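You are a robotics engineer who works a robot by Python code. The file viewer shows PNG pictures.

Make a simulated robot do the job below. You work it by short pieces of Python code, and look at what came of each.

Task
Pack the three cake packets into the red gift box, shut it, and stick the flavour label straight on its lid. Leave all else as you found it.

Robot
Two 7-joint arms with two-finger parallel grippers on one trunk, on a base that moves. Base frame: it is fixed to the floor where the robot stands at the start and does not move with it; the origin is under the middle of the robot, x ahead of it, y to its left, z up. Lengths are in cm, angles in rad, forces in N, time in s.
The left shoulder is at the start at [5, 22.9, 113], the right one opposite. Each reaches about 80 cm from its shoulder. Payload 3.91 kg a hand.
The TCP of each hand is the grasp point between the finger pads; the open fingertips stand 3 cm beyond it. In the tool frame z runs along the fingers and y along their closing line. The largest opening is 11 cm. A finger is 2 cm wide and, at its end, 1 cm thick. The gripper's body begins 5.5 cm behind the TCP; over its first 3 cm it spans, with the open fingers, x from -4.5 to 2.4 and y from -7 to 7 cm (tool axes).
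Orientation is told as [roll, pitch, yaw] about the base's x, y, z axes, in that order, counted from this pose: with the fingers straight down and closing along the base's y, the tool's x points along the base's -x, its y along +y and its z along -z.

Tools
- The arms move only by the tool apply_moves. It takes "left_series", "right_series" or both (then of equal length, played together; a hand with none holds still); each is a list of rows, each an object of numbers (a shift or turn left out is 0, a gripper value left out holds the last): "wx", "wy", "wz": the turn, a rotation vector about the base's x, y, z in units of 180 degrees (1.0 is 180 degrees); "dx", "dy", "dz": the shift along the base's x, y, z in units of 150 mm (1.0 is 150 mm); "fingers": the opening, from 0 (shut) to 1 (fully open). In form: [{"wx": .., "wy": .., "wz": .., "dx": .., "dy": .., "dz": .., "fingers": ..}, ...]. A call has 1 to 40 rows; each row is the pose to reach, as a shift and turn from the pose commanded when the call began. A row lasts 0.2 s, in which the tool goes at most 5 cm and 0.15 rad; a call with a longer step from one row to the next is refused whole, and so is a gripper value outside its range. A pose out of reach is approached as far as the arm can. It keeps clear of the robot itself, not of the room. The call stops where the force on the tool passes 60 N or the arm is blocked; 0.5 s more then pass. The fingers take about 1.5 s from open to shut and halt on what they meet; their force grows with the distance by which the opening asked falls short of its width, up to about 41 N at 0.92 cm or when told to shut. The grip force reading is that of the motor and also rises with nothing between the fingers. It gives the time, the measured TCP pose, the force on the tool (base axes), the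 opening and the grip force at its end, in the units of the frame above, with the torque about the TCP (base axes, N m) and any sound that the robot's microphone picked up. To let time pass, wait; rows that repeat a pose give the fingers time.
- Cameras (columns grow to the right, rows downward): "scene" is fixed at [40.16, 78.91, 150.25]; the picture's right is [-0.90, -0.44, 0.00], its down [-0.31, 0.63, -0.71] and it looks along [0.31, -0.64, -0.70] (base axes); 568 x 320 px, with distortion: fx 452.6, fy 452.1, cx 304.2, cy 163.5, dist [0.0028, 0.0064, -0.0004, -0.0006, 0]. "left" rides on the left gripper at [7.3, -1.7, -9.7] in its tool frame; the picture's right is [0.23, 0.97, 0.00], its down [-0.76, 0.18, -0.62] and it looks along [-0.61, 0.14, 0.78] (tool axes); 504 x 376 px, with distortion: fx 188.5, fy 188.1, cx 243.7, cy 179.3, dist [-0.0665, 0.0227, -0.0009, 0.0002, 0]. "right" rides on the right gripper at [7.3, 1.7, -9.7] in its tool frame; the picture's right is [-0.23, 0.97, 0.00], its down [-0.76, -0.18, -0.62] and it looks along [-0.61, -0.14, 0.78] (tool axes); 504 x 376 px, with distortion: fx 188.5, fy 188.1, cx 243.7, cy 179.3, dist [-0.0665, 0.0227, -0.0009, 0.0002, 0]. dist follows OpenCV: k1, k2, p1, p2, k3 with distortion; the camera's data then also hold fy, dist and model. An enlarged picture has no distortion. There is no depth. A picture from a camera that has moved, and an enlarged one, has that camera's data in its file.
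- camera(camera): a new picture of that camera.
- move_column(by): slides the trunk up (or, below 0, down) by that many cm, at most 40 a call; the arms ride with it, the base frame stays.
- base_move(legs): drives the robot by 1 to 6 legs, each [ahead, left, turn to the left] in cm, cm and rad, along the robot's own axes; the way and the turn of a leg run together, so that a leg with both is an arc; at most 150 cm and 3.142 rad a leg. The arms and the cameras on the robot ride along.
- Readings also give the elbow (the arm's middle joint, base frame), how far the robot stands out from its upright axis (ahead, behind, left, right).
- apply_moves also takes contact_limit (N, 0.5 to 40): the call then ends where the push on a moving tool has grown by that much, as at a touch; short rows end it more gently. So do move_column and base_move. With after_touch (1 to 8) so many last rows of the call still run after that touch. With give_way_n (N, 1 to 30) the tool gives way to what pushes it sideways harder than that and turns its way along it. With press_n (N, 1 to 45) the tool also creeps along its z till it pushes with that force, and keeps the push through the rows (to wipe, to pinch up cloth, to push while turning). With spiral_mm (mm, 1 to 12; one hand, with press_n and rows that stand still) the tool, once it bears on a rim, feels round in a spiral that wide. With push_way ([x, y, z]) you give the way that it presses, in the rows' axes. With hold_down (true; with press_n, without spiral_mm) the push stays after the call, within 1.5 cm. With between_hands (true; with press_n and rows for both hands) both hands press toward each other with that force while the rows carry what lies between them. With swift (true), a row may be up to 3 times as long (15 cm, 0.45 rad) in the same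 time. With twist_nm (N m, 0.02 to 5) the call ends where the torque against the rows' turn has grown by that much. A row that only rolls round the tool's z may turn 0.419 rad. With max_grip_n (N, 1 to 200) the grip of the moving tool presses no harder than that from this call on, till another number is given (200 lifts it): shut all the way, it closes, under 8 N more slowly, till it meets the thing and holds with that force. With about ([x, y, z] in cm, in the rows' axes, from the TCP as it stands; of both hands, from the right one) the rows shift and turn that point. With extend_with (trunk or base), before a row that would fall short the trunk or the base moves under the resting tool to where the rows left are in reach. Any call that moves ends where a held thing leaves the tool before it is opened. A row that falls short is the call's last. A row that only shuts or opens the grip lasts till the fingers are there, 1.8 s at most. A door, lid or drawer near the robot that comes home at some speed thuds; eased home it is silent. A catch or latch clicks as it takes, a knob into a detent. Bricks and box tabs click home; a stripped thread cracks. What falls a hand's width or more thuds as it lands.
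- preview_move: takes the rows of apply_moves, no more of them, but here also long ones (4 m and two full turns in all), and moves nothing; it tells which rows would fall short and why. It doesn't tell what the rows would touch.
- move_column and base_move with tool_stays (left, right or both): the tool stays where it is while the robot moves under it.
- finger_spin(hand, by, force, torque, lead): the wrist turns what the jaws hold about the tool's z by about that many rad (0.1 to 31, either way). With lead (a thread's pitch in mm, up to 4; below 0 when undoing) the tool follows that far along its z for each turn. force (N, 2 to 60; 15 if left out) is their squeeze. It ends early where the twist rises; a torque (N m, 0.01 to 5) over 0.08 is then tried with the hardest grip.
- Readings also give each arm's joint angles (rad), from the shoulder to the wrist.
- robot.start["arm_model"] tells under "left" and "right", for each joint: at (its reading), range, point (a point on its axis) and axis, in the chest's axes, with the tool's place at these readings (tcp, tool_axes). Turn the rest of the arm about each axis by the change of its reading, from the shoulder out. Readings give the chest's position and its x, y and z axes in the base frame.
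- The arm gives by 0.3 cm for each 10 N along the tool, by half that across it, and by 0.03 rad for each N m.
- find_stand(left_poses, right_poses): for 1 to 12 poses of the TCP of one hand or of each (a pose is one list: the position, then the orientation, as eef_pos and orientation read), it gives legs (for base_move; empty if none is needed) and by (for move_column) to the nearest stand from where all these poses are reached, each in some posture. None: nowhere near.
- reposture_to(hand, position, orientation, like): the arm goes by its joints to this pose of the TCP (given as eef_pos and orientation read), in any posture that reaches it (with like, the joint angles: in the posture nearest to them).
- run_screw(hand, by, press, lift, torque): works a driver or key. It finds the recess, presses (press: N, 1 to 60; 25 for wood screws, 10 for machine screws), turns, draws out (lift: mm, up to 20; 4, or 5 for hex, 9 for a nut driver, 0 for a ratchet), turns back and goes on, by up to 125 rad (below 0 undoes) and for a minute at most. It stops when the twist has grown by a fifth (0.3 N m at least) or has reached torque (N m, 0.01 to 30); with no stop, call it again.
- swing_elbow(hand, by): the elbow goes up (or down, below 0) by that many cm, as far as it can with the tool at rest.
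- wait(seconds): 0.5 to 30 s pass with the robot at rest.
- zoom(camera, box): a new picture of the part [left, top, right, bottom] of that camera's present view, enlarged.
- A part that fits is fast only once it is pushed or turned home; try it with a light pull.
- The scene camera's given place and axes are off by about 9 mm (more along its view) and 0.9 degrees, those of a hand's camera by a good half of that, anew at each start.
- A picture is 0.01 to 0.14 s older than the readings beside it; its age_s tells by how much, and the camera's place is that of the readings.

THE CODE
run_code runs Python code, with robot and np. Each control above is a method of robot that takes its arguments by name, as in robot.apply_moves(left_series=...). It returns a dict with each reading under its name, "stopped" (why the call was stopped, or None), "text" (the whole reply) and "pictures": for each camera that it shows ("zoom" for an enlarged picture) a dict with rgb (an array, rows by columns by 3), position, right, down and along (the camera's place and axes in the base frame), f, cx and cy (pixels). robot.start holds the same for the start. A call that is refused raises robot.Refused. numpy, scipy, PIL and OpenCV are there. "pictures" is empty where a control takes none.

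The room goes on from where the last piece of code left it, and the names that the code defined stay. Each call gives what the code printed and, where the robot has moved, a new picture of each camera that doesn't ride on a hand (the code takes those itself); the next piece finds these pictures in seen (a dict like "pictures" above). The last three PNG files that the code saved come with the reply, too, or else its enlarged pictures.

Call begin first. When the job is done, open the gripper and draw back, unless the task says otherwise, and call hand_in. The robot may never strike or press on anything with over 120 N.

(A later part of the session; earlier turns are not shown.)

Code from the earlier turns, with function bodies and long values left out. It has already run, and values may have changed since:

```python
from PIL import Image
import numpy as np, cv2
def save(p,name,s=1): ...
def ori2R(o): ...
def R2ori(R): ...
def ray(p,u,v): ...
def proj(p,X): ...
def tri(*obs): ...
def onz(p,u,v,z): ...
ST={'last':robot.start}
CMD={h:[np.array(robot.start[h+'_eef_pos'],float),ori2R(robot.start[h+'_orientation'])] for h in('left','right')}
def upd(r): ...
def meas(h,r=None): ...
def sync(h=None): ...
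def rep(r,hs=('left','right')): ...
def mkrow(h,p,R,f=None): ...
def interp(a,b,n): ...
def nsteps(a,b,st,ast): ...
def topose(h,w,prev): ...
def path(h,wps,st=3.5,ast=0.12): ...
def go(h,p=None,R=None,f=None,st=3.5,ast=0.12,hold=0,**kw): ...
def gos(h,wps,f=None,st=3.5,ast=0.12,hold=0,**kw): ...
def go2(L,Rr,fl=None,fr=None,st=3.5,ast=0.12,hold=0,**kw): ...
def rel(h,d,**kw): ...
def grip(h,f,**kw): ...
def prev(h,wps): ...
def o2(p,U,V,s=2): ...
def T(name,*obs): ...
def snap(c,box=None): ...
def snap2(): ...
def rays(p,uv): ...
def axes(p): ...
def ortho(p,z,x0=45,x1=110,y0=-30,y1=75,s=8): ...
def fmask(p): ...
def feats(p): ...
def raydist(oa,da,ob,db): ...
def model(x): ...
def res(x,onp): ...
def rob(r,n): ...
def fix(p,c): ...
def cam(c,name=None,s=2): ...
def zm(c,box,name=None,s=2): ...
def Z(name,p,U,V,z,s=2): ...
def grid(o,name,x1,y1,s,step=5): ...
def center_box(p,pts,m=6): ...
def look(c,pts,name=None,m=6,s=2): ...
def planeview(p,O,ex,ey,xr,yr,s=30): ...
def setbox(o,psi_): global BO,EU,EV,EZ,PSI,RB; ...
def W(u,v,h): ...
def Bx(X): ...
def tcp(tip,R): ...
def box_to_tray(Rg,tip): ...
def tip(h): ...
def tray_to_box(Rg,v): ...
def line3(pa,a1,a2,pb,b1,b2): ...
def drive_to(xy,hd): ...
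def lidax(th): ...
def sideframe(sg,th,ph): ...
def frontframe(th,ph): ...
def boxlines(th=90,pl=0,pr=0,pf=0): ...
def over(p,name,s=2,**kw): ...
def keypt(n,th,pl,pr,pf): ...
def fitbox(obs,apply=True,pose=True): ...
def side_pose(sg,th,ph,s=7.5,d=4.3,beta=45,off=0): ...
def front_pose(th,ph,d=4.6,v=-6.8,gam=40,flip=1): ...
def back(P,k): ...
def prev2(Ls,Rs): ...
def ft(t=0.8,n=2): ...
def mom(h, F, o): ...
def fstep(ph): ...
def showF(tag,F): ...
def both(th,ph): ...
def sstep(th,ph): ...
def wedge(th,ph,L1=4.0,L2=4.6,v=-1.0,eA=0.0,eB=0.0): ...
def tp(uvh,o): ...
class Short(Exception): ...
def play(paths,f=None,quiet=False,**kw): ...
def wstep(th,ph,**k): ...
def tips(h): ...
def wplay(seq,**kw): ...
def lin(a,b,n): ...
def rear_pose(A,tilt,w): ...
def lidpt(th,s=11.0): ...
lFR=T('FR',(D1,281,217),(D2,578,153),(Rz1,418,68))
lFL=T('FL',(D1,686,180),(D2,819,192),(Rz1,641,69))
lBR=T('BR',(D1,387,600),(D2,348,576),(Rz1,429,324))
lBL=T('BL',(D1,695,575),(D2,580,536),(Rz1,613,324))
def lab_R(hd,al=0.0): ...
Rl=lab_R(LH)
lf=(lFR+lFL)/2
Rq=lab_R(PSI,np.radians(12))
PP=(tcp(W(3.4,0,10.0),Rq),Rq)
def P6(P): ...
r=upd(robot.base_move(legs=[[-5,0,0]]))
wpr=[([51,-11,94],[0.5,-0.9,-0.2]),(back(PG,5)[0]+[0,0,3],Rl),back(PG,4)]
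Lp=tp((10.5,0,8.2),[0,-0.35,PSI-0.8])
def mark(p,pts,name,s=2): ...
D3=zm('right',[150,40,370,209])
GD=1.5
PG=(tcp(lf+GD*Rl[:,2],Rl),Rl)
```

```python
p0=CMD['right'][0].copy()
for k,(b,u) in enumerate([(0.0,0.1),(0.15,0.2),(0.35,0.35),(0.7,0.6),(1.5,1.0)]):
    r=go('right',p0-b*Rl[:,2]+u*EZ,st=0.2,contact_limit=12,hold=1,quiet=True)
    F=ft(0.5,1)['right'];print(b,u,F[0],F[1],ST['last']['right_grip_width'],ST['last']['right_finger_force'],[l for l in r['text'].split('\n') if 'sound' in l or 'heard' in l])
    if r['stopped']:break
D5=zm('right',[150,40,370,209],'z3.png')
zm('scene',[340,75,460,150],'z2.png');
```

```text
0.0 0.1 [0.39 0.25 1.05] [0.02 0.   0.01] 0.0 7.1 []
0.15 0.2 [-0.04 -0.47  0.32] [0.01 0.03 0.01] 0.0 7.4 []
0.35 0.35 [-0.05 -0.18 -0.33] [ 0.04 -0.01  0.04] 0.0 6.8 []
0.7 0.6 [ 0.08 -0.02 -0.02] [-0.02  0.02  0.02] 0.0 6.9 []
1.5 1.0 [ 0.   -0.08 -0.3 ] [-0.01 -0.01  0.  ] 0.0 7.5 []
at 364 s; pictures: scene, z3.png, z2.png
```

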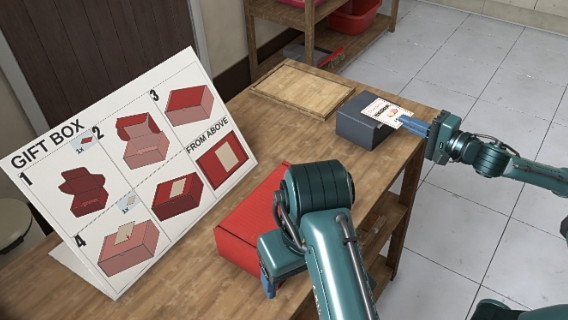

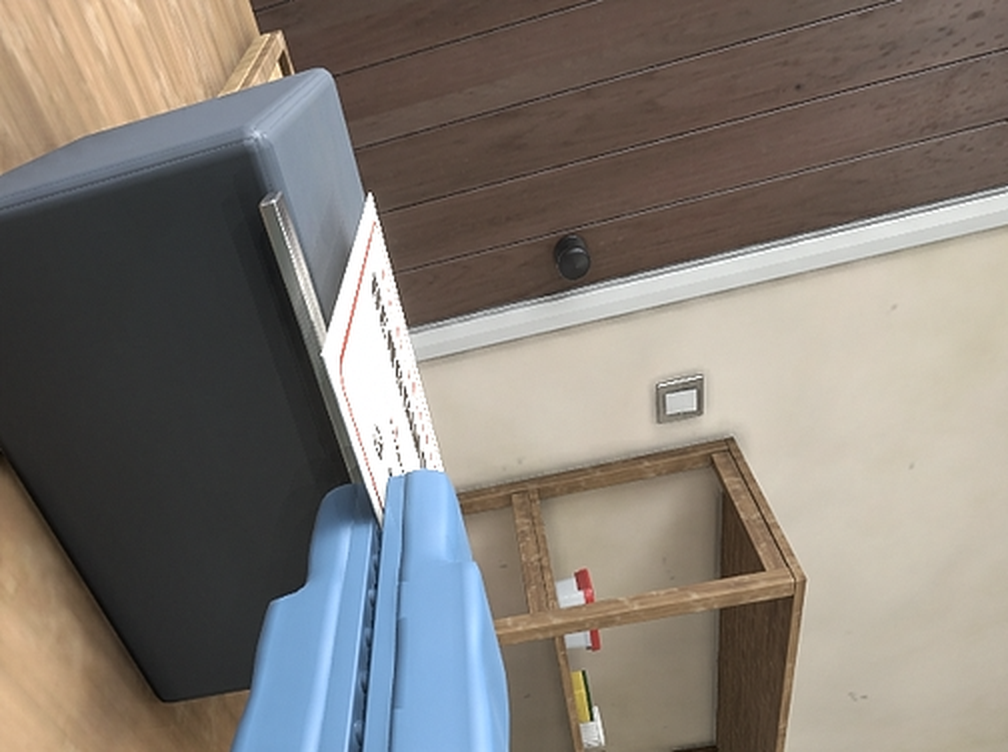

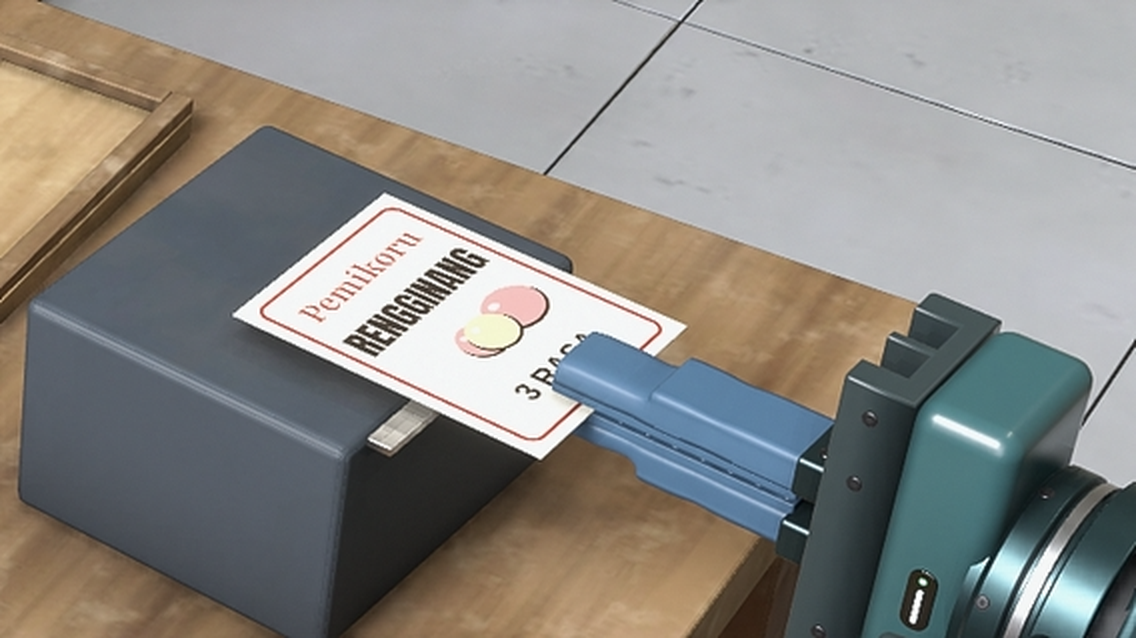

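```python
Hh=cv2.getPerspectiveTransform(np.float32([[529,101],[721,415],[601,601],[347,320]]),np.float32([[0,-10.85],[0,10.85],[13.9,10.85],[13.9,-10.85]]))
q=cv2.perspectiveTransform(np.float32([[[564,221],[635,333],[536,473],[449,371]]]),Hh)[0];print(q,q.mean(0))
wl=[tp((2,16,19),[0,-0.25,PSI-1.1]),tp((8,9,17),[0,-0.25,PSI-np.pi/2])]
prev('left',wl);gos('left',wl,f=10/11,quiet=True)
AL=np.radians(12);Rq=lab_R(PSI,AL)
PP=(tcp(W(3.5,0,10.0),Rq),Rq)
gos('right',[(CMD['right'][0]+[-1,0.5,3.5],Rl),(CMD['right'][0]+[1,5,6.5],Rl),(PP[0]+[0,0,2.5],Rq)],st=2.5,hold=3)
E2=cam('left','z1.png')
D6=cam('right','z2.png')
```

```text
[[ 1.98 -5.65]
 [ 2.04  1.89]
 [11.85  1.87]
 [11.86 -5.62]] [ 6.93 -1.88]
every row is in reach
t=370.8 stopped=None
 right pos=[64.19, 30.32, 91.03] ori=[1.361, 0.0, -1.692] F=[-0.1, 0.4, 0.1] T=[0.04, -0.01, 0.01] w=0.0 gf=7.6 elbow=[30.83, 10.05, 82.0] 
  right joints allow a turn about the tool's z of: [0.175, -6.283]
at 371 s; pictures: scene, z1.png, z2.png
```

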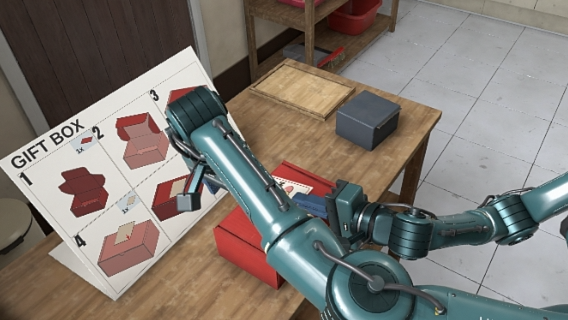

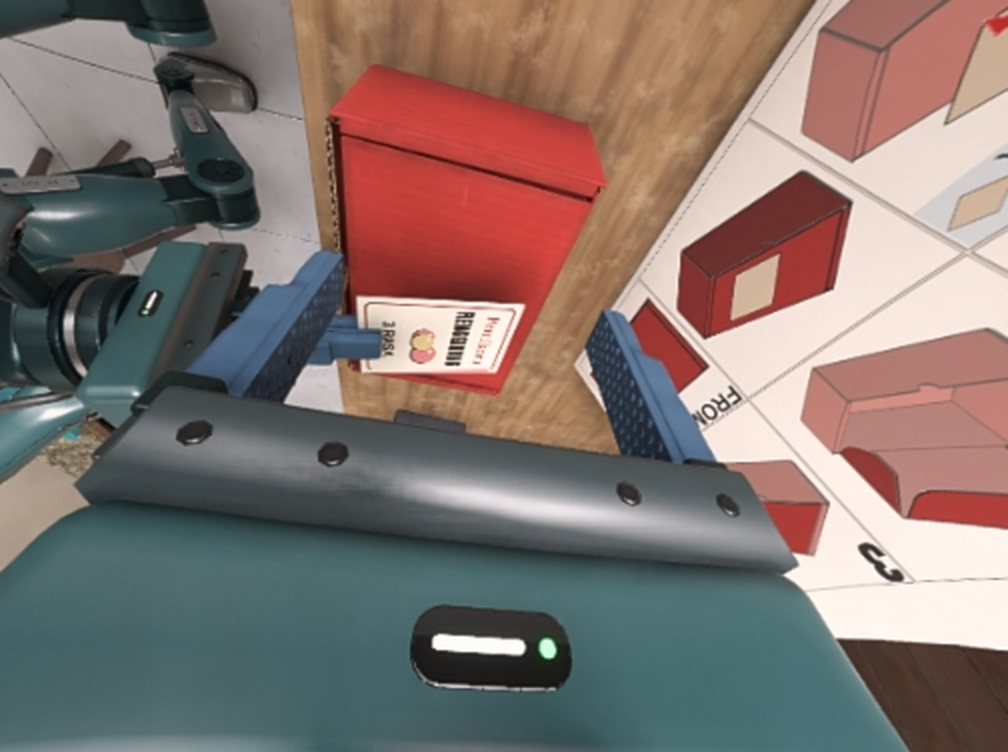

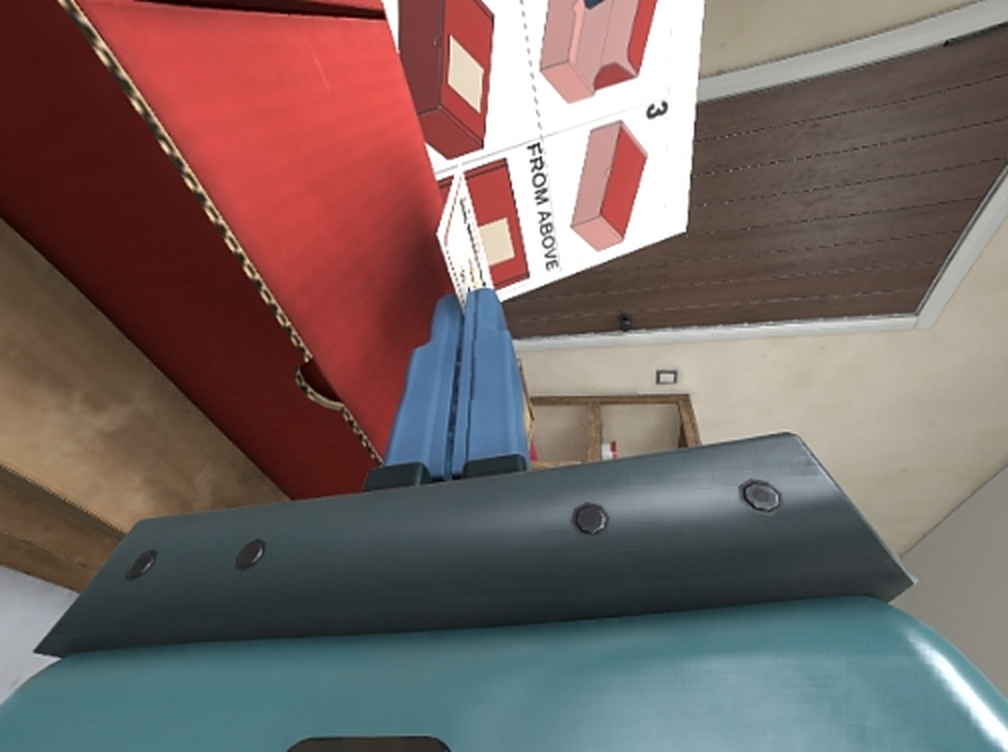

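```python
VT=-1.9
go('right',tcp(W(3.5,VT,11.2),Rq),Rq,st=1,hold=3,quiet=True)
go('left',*tp((7,3.5,19),[0,-0.2,PSI-np.pi/2]),f=1,hold=3,quiet=True)
BOXT=[W(u,v,8.2) for u in(0,14) for v in(-11,11)]
E3=look('left',BOXT,'z1.png',m=8)
```

```text
at 373 s; pictures: scene, z1.png
```

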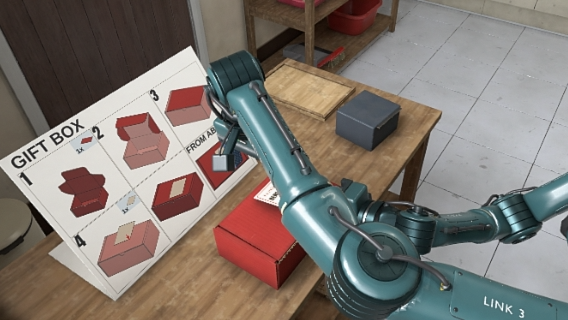

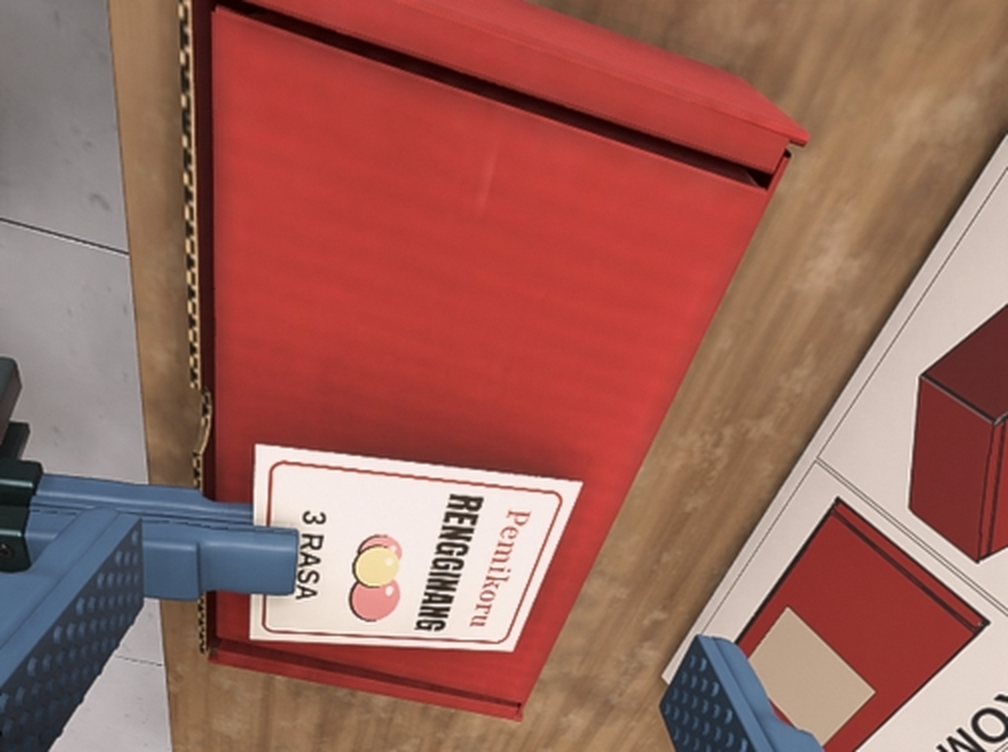

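```python
def bz(p,U,V,h): return Bx(onz(*o2(p,U,V),78+h))
print('lid FL',bz(E3,214,8,8.0),'lid BL',bz(E3,767,189,8.2),'lid FR',bz(E3,217,642,8.0),'lid BR',bz(E3,523,707,8.2))
print('rim BL',bz(E3,810,142,8.2),'rim BR',bz(E3,521,721,8.2),'rim FR',bz(E3,209,661,8.2),'notch',bz(E3,196,388,8.2),bz(E3,198,463,8.2))
def pnp(p,uv,obj):
    K=np.array([[p['f'],0,p['cx']],[0,p['f'],p['cy']],[0,0,1.]]);uv=(np.array(uv,float)+0.5)/2-0.5
    ok,rv,tv,err=cv2.solvePnPGeneric(np.array(obj,float),uv,K,None,flags=cv2.SOLVEPNP_IPPE)
    rv,tv=cv2.solvePnPRefineLM(np.array(obj,float),uv,K,None,rv[0],tv[0])
    X=(np.array(obj)@cv2.Rodrigues(rv)[0].T+tv.ravel())@axes(p).T+p['position'];return X,err.ravel()
LUV=[(255,444),(583,482),(513,651),(249,638)]
OBJ=[[-5.015,3.83,0],[5.015,3.83,0],[5.015,-3.83,0],[-5.015,-3.83,0]]
X,e=pnp(E3,LUV,OBJ);print('pnp',Bx(X),e)
p,R=meas('right')
Y=[]
for U,V in LUV:
    o,d=ray(*o2(E3,U,V));Y.append(o+d*((p-o)@R[:,1])/(d@R[:,1]))
Y=np.array(Y);print('plane',Bx(Y),'in tool',(Y-p)@R)
print('tip',Bx(tip('right')))
```

```text
lid FL [0.33 9.77 8.  ] lid BL [13.67  9.7   8.2 ] lid FR [ 0.15 -9.9   8.  ] lid BR [ 13.68 -10.13   8.2 ]
rim BL [14.14 10.76  8.2 ] rim BR [ 13.89 -11.08   8.2 ] rim FR [ -0.15 -10.94   8.2 ] notch [-0.29  1.12  8.2 ] [-0.31 -1.45  8.2 ]
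pnp [[ 2.11  1.6  11.27]
 [11.92  1.63  9.22]
 [11.93 -6.03  9.16]
 [ 2.11 -6.06 11.22]] [ 0.21 10.12]
plane [[ 2.13  1.64 11.36]
 [11.9   1.67  9.28]
 [11.92 -5.94  9.28]
 [ 2.12 -5.89 11.36]] in tool [[ 3.52 -0.    1.7 ]
 [ 3.52  0.   11.68]
 [-4.09 -0.   11.68]
 [-4.02  0.    1.67]]
tip [ 3.41 -1.87 11.09]
at 373 s; pictures: none, as the robot has not moved
```

```python
AL=np.radians(10);Rq=lab_R(PSI-0.009,AL)
go('right',tcp(W(3.5,-1.74,10.1),Rq),Rq,st=0.5,hold=3,quiet=True);print(Bx(tip('right')),ft(0.6,1)['right'][0])
E4=look('left',BOXT,'z1.png',m=8)
Rpin=ori2R([0,-0.25,PSI-0.008])
wl=[tp((9,2,20),[0,-0.25,PSI-0.8]),tp((11.3,-2.0,17),Rpin),tp((11.3,-2.0,11.5),Rpin)]
prev('left',wl+[tp((11.3,-2.0,8.3),Rpin)])
```

```text
[ 3.27 -1.71  9.94] [ 0.06  0.05 -0.1 ]
every row is in reach
at 375 s; pictures: scene, z1.png
```

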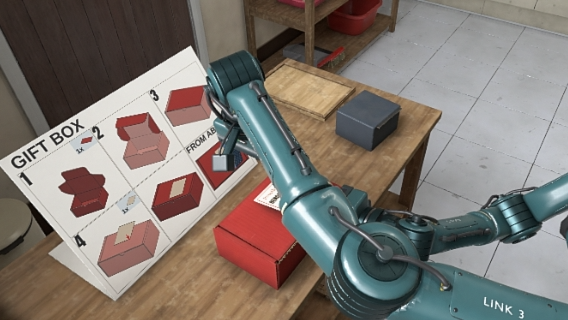

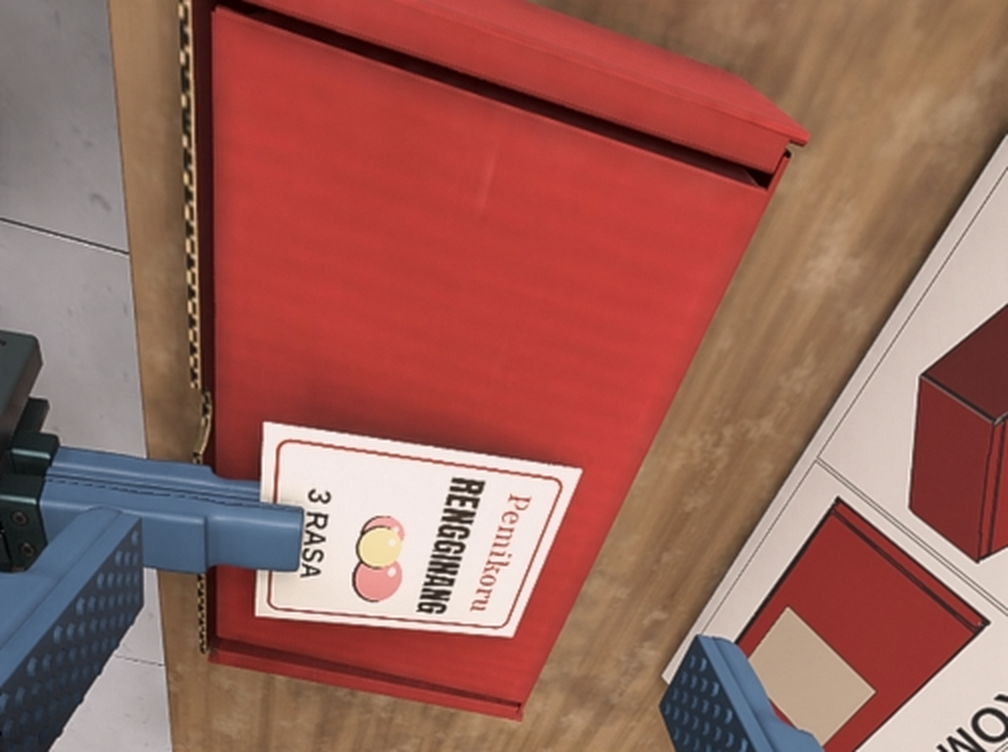

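```python
def refine_quad(p,q,ch=1,rng_=5):
    # sub-pixel edges (bright inside) of a quad given in 2x pixels
    im=cv2.resize(p['rgb'],None,fx=2,fy=2,interpolation=cv2.INTER_CUBIC)[...,ch].astype(np.float32);q=np.array(q,float);lines=[]
    for i in range(4):
        a,b=q[i],q[(i+1)%4];t=(b-a)/np.linalg.norm(b-a);n=np.array([-t[1],t[0]]);pts=[]
        if (q.mean(0)-a)@n<0:n=-n
        for k in np.linspace(.06,.94,50):
            c=a+(b-a)*k;s=np.arange(-rng_,rng_+.01,.25);xy=(c+s[:,None]*n).astype(np.float32)
            v=cv2.remap(im,xy[None,:,0],xy[None,:,1],cv2.INTER_LINEAR)[0]
            if v[-4:].mean()-v[:4].mean()>60: g=np.gradient(cv2.GaussianBlur(v[None],(0,0),2)[0]);pts.append(c+s[g.argmax()]*n)
        vx,vy,x0,y0=cv2.fitLine(np.float32(pts),cv2.DIST_HUBER,0.5,.01,.01).ravel();lines.append(np.cross([x0,y0,1],[x0+vx*100,y0+vy*100,1]))
    out=[np.cross(lines[i-1],lines[i]) for i in range(4)];return np.array([o[:2]/o[2] for o in out])
q=refine_quad(E4,[(264,422),(583,469),(513,637),(255,616)]);print(q)
X,e=pnp(E4,q,OBJ);Xb=Bx(X);print(Xb,e,'centre',Xb.mean(0),'heading',np.arctan2(*(Xb[1]+Xb[2]-Xb[0]-Xb[3])[[1,0]]))
Xl,e=pnp(E4,[(214,8),(767,189),(523,707),(217,642)],[[-6.7,9.85,0],[6.7,9.85,0],[6.7,-9.85,0],[-6.7,-9.85,0]]);print(Bx(Xl),e)
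```

```text
[[263.29 420.78]
 [582.57 468.9 ]
 [512.2  636.7 ]
 [254.41 615.68]]
[[ 2.11  1.68 10.14]
 [11.98  1.61  8.38]
 [11.93 -6.05  8.35]
 [ 2.05 -5.98 10.11]] [0.04 9.4 ] centre [ 7.02 -2.19  9.25] heading -0.006693110160986465
[[  0.28   9.74   7.83]
 [ 13.68   9.69   8.18]
 [ 13.59 -10.01   8.33]
 [  0.19  -9.95   7.98]] [ 0.55 34.05]
at 375 s; pictures: none, as the robot has not moved
```

```python
go('right',tcp(W(3.45,-1.6,10.1),Rq),Rq,st=0.5,hold=1,quiet=True)
gos('left',wl,f=3.5/11,st=2.5,hold=3)
for h in(10.0,9.9,9.8):
    go('right',tcp(W(3.45,-1.6,h),Rq),Rq,st=0.5,hold=2,quiet=True);F=ft(0.6,1)['right'];print(h,Bx(tip('right')),F[0]@RB,F[1]@RB)
    if F[0][2]>0.8:break
E5=zm('left',[130,30,370,209],'z1.png')
D6=zm('right',[150,30,330,165],'z2.png')
```

```text
t=379.8 stopped=None
 left pos=[74.04, 27.29, 92.22] ori=[-0.002, -0.248, -0.131] F=[-0.2, -0.4, 1.0] T=[0.0, 0.01, 0.01] w=3.5 gf=0.2 elbow=[47.37, 48.25, 108.74] 
  left joints allow a turn about the tool's z of: [3.665, -2.269]
10.0 [ 3.28 -1.63  9.9 ] [-0.08 -0.17 -0.21] [ 0.03 -0.01  0.  ]
9.9 [ 3.38 -1.66  9.77] [-0.08 -0.3   0.13] [-0.04 -0.   -0.01]
9.8 [ 3.44 -1.54  9.73] [ 0.04 -0.31  0.48] [-0.04 -0.03 -0.02]
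at 384 s; pictures: scene, z1.png, z2.png
```

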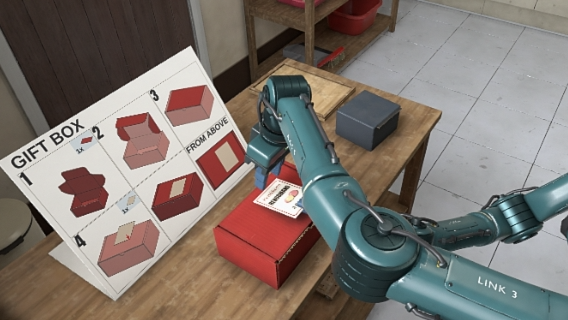

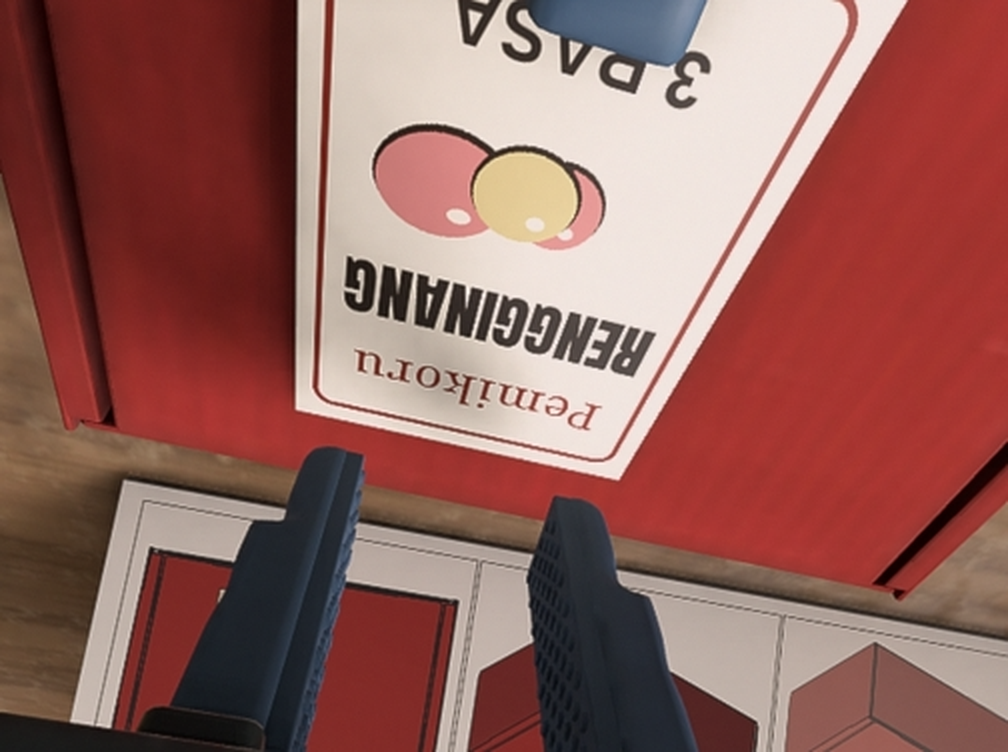

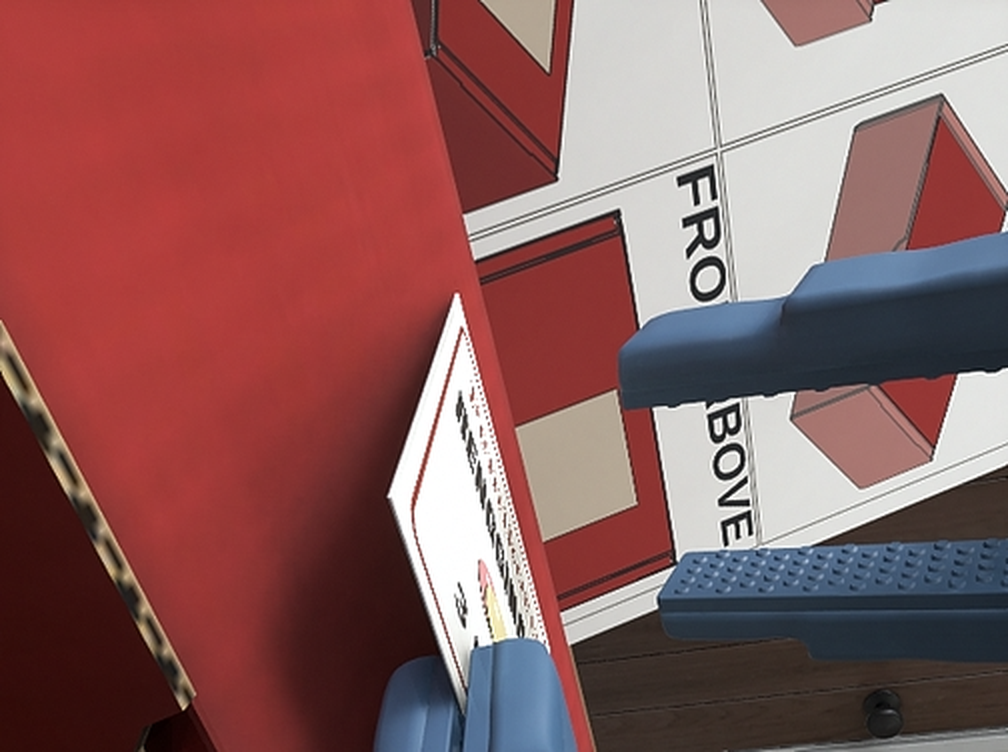

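```python
go('left',*tp((11.4,-2.0,9.5),Rpin),st=0.7,hold=2,quiet=True,contact_limit=4)
for h in np.arange(9.2,8.2,-0.1):
    go('left',*tp((11.4,-2.0,h),Rpin),st=0.5,hold=1,quiet=True);F=ft(0.5,1);print(round(h,2),Bx(tip('left')),F['left'][0]@RB,F['right'][0]@RB)
    if F['left'][0][2]>1.8:break
E5=zm('left',[130,30,370,209],'z1.png')
D6=zm('right',[150,30,330,165],'z2.png')
```

```text
9.2 [11.29 -2.09  9.12] [ 0.23 -0.47  0.18] [ 0.16 -0.04  0.68]
9.1 [11.24 -1.98  9.08] [-0.12  0.01  0.07] [-0.09 -0.28  0.49]
9.0 [11.34 -2.09  8.83] [ 0.04  0.39 -0.23] [ 0.28 -0.29  0.14]
8.9 [11.37 -2.04  8.93] [-0.24  0.81  0.99] [0.45 0.28 0.13]
8.8 [11.36 -2.05  8.92] [0.55 0.42 2.63] [-0.02  0.03  0.15]
at 390 s; pictures: scene, z1.png, z2.png
```

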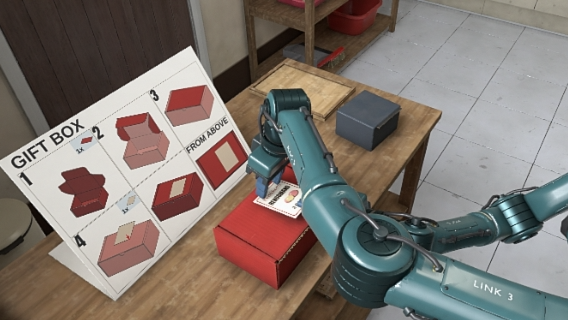

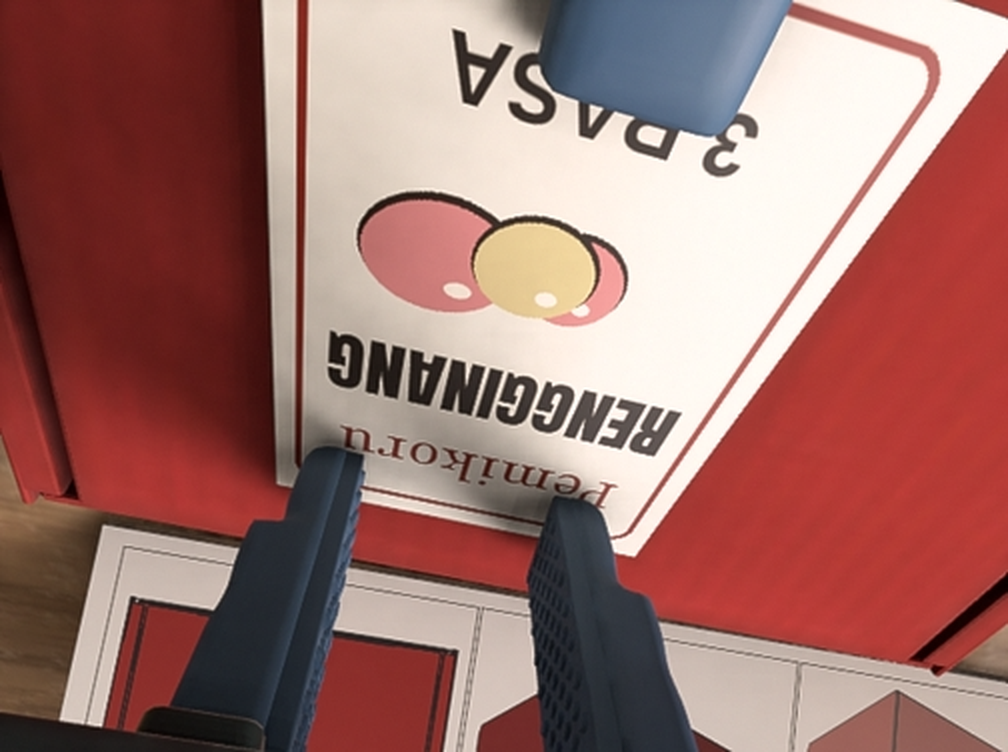

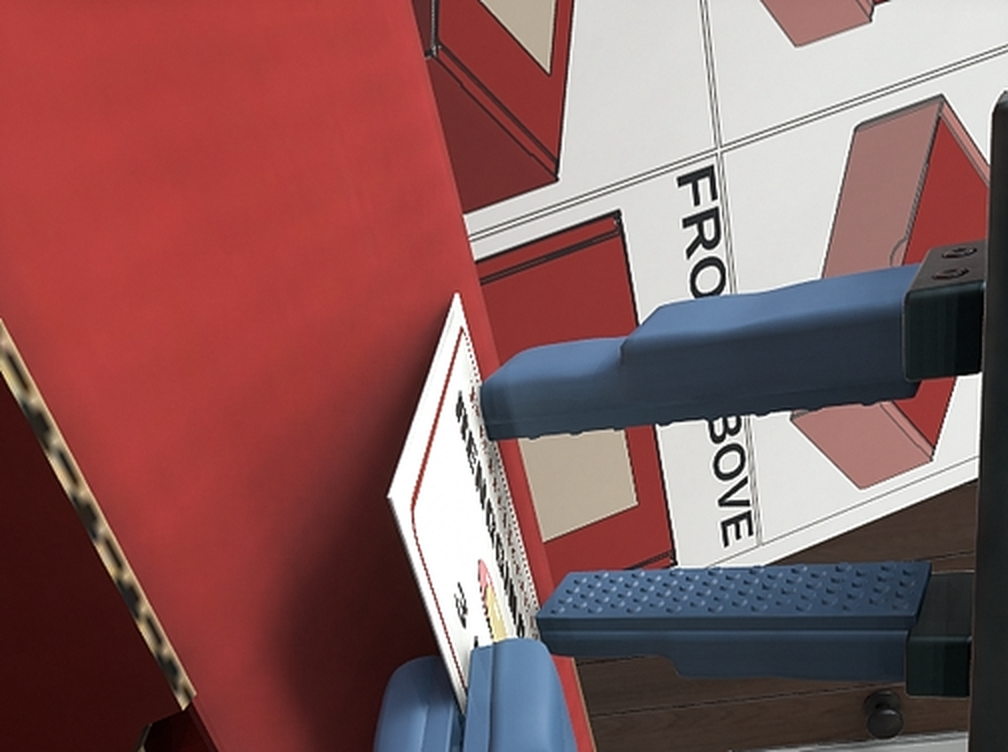

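```python
p0,_=CMD['right']
play({'right':[(p0+Rq[:,1]*0.1,Rq),(p0+Rq[:,1]*0.22,Rq),(p0+Rq[:,1]*0.3,Rq),(p0+Rq[:,1]*0.3,Rq),(p0+Rq[:,1]*0.3,Rq)]},{'right':0.65/11})
F=ft(0.5,1);print(F['left'][0]@RB,F['right'][0]@RB)
zm('right',[150,30,330,165],'z3.png')
go('right',*back(CMD['right'],3.0),st=0.4,hold=2,contact_limit=5)
F=ft(0.5,1);print(F['left'][0]@RB,F['right'][0]@RB)
E5=zm('left',[110,0,390,209],'z1.png')
D6=zm('right',[150,30,330,165],'z2.png')
```

```text
t=391.3 stopped=None
 right pos=[64.15, 28.8, 88.55] ori=[1.399, 0.001, -1.7] F=[0.7, -0.2, -0.3] T=[0.03, 0.0, 0.0] w=0.65 gf=0.0 elbow=[29.83, 8.05, 81.07] 
  right joints allow a turn about the tool's z of: [0.349, -6.283]
[-0.51  0.78  3.05] [ 0.15 -0.23 -0.5 ]
t=394.0 stopped=None
 right pos=[61.07, 29.23, 89.12] ori=[1.399, 0.002, -1.7] F=[-0.2, -0.3, 0.0] T=[0.01, 0.02, -0.01] w=0.64 gf=0.0 elbow=[28.32, 8.11, 79.83] 
  right joints allow a turn about the tool's z of: [0.175, -6.283]
[ 0.15 -0.54 -0.18] [ 0.08 -0.01  0.21]
at 395 s; pictures: scene, z3.png, z1.png, z2.png
```

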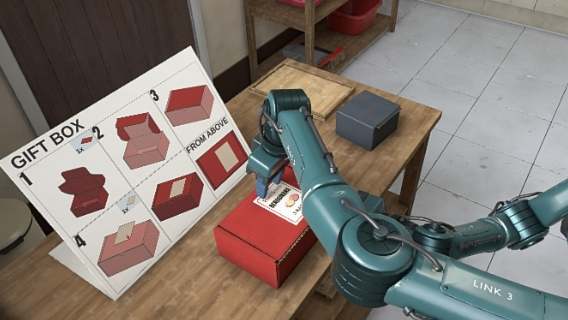

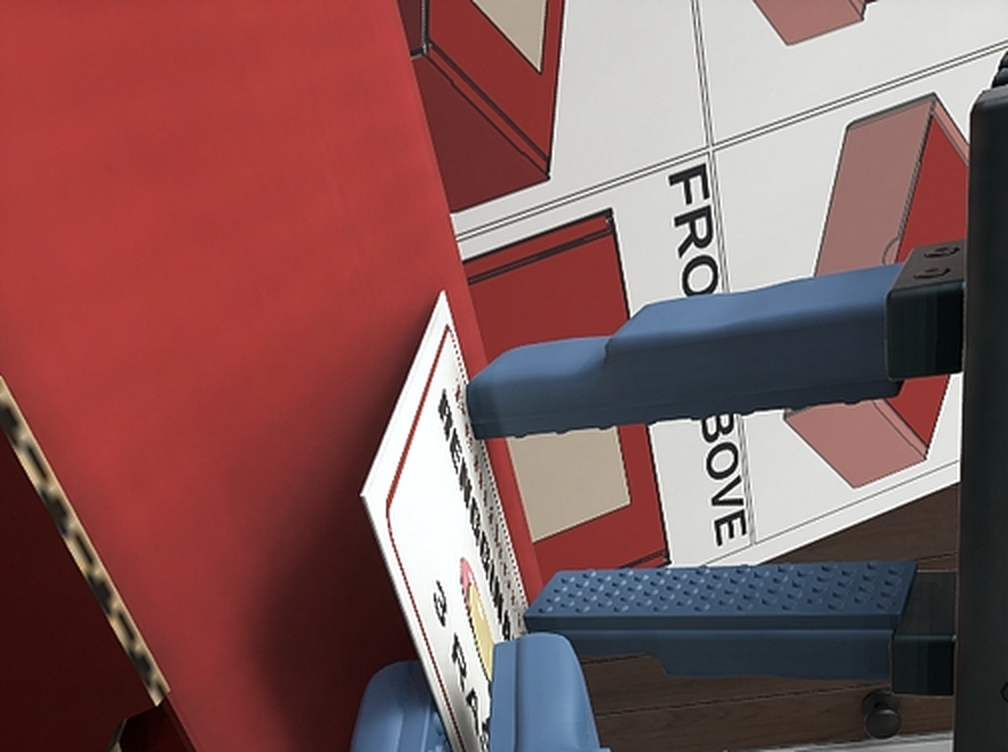

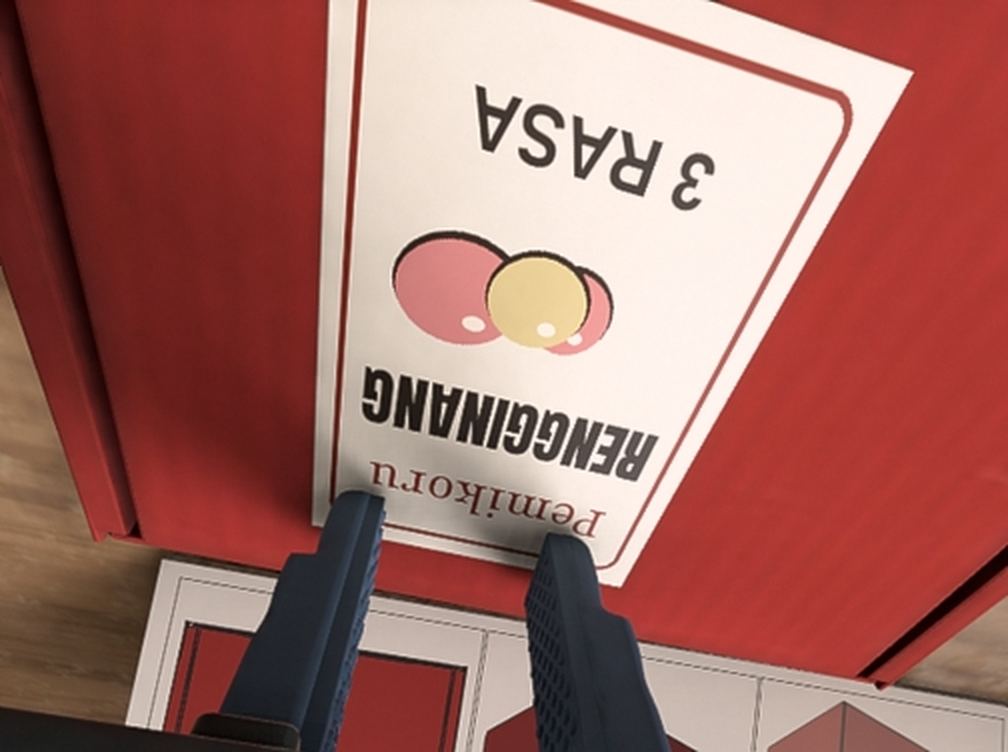

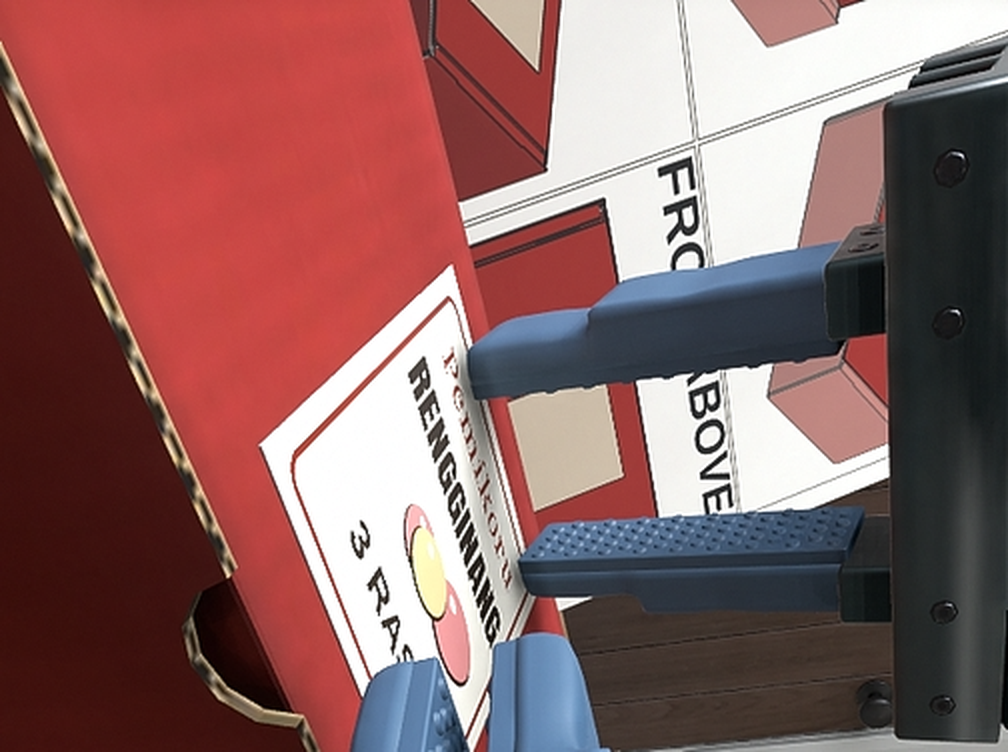

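```python
go('right',CMD['right'][0]-2*EU+2*EZ-3*EV,st=1.5,quiet=True)
gos('left',[tp((11.0,-2.0,14),Rpin),tp((6,-1,22),[0,-0.05,PSI-0.2])],f=1,hold=4,quiet=True)
E6=look('left',BOXT,'z1.png',m=8)
Image.fromarray(planeview(E6,W(0,0,8.1),-EV,EU,(-13,13),(-2,16),38)).save('o1.png')
```

```text
at 398 s; pictures: scene, z1.png, o1.png
```

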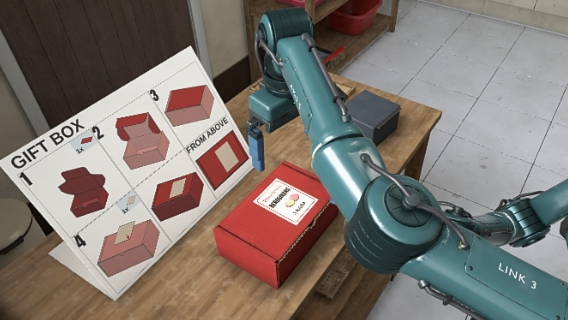

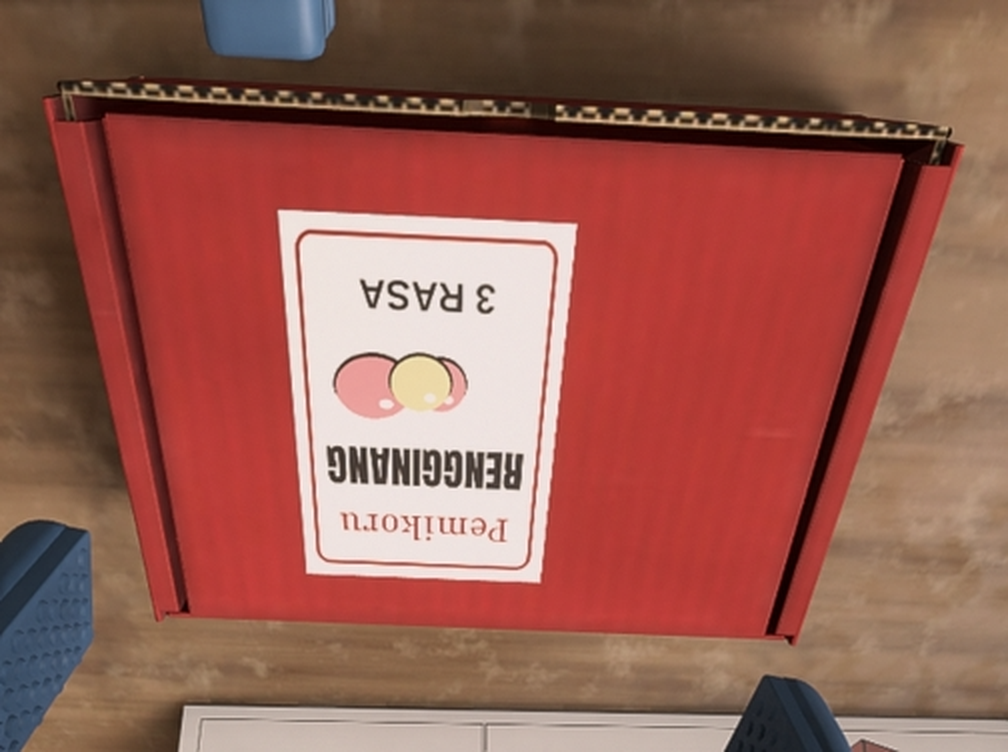

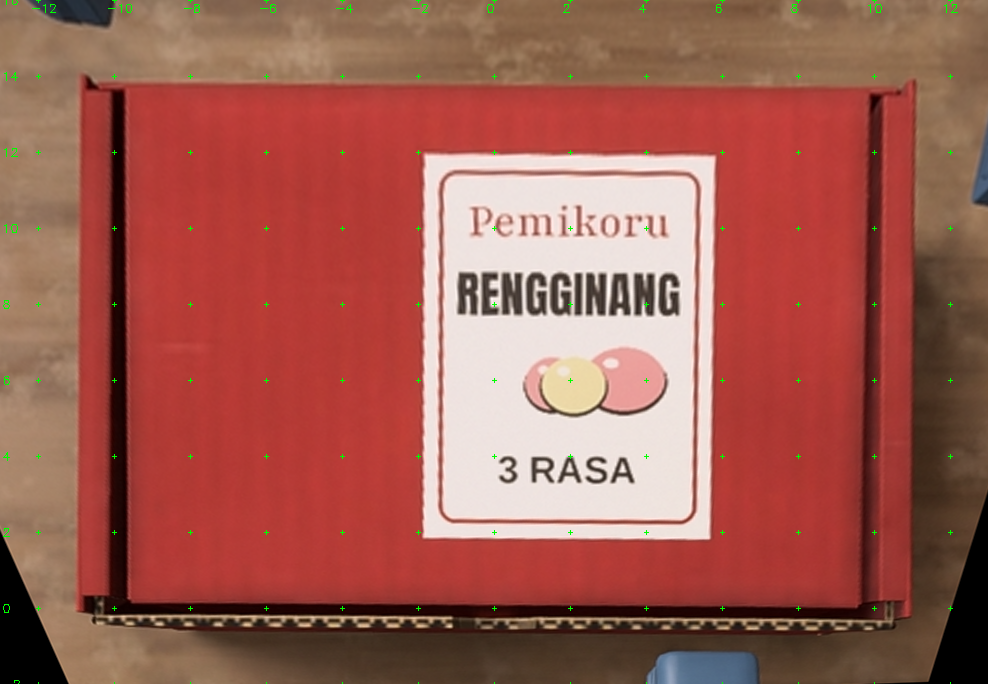

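```python
def press(u,v,pitch,N=10,hmin=7.3):
    Rp_=ori2R([0,pitch,PSI]);lift=abs(np.sin(pitch))*1.0
    go('left',*tp((u,v,10.0),Rp_),f=0,st=2,hold=1,quiet=True)
    h=8.3+lift;go('left',*tp((u,v,h),Rp_),st=0.6,hold=1,quiet=True,contact_limit=6)
    while h>hmin+lift:
        h-=0.13;r=go('left',*tp((u,v,h),Rp_),st=0.5,hold=1,quiet=True);F=np.array(r['left_ft_force'])
        if F[2]>N-2:break
    F=ft(1.2,1)['left'][0];print((u,v),'h',round(h,2),Bx(tip('left')),F@RB,[l for l in r['text'].split('\n') if 'sound' in l or 'heard' in l or 'click' in l])
    go('left',*tp((u,v,10.0),Rp_),st=1,quiet=True)
go('left',*tp((6.9,-1.95,13),[0,0,PSI]),f=0,hold=4,quiet=True)
press(6.9,-1.95,0.0)
zm('scene',[200,150,350,290],'z3.png');
```

```text
(6.9, -1.95) h 7.78 [ 6.94 -1.97  8.21] [-0.89  1.18  9.25] []
at 406 s; pictures: scene, z3.png
```

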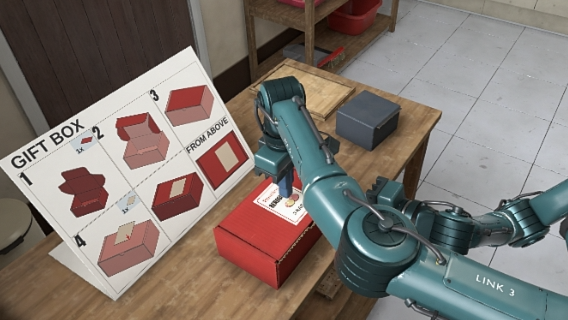

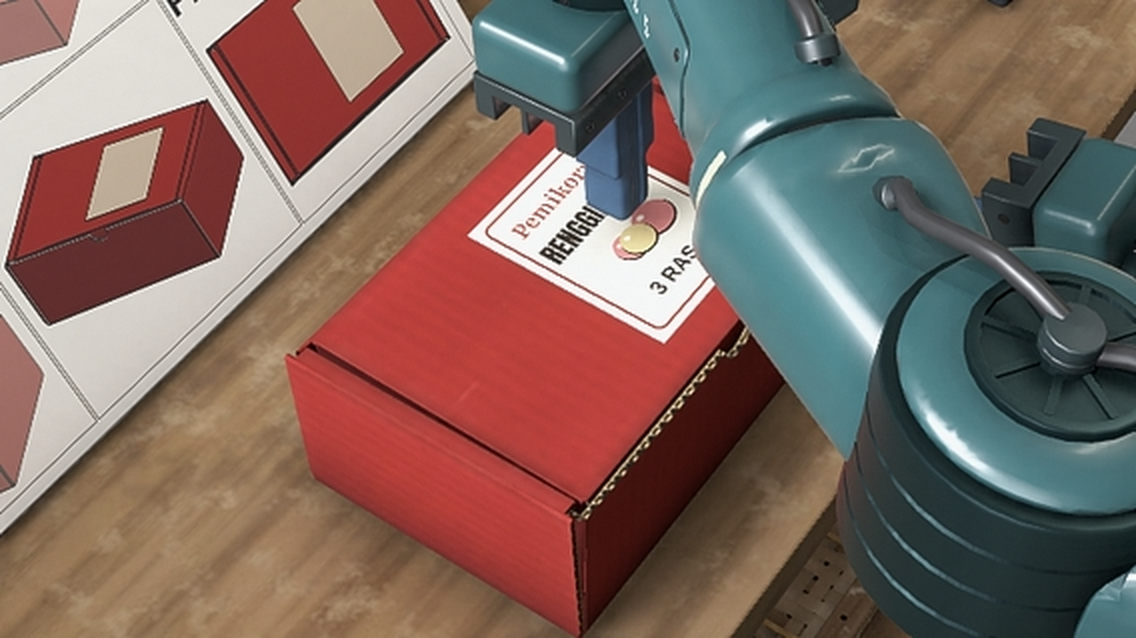

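```python
w=[(CMD['right'][0]-14*EV+2*EZ,None),([54,2,96],lab_R(PSI,0.5))]
prev('right',w);gos('right',w,quiet=True)
for u,v,pt in((3.2,-1.95,0),(3.2,0.55,0),(3.2,-4.45,0),(6.9,-4.45,-0.05),(6.9,0.55,0),(11.2,0.55,-0.22),(11.2,-1.95,-0.22),(11.2,-4.45,-0.22)):
    press(u,v,pt)
gos('left',[tp((9,-2.0,14),Rpin),tp((6,-1,22),[0,-0.05,PSI-0.2])],f=1,hold=4,quiet=True)
E7=look('left',BOXT,'z1.png',m=8)
Image.fromarray(planeview(E7,W(0,0,8.1),-EV,EU,(-13,13),(-2,16),38)).save('o1.png')
```

```text
every row is in reach
(3.2, -1.95) h 7.65 [ 3.22 -1.95  8.17] [-1.22  0.85  8.49] []
(3.2, 0.55) h 7.65 [3.18 0.52 8.01] [-2.32  0.35  8.88] []
(3.2, -4.45) h 7.65 [ 3.24 -4.43  8.12] [-0.72  0.72  8.8 ] []
(6.9, -4.45) h 7.7 [ 6.94 -4.35  8.11] [-1.3   2.01 11.02] []
(6.9, 0.55) h 7.65 [6.71 0.54 8.21] [-1.21  1.43  9.8 ] []
(11.2, 0.55) h 8.0 [11.26  0.59  8.46] [-0.24  0.64  9.87] []
(11.2, -1.95) h 7.87 [11.07 -1.96  8.46] [-0.4   0.46  9.78] []
(11.2, -4.45) h 8.0 [11.12 -4.33  8.48] [-1.43  1.65  8.71] []
at 463 s; pictures: scene, z1.png, o1.png
```

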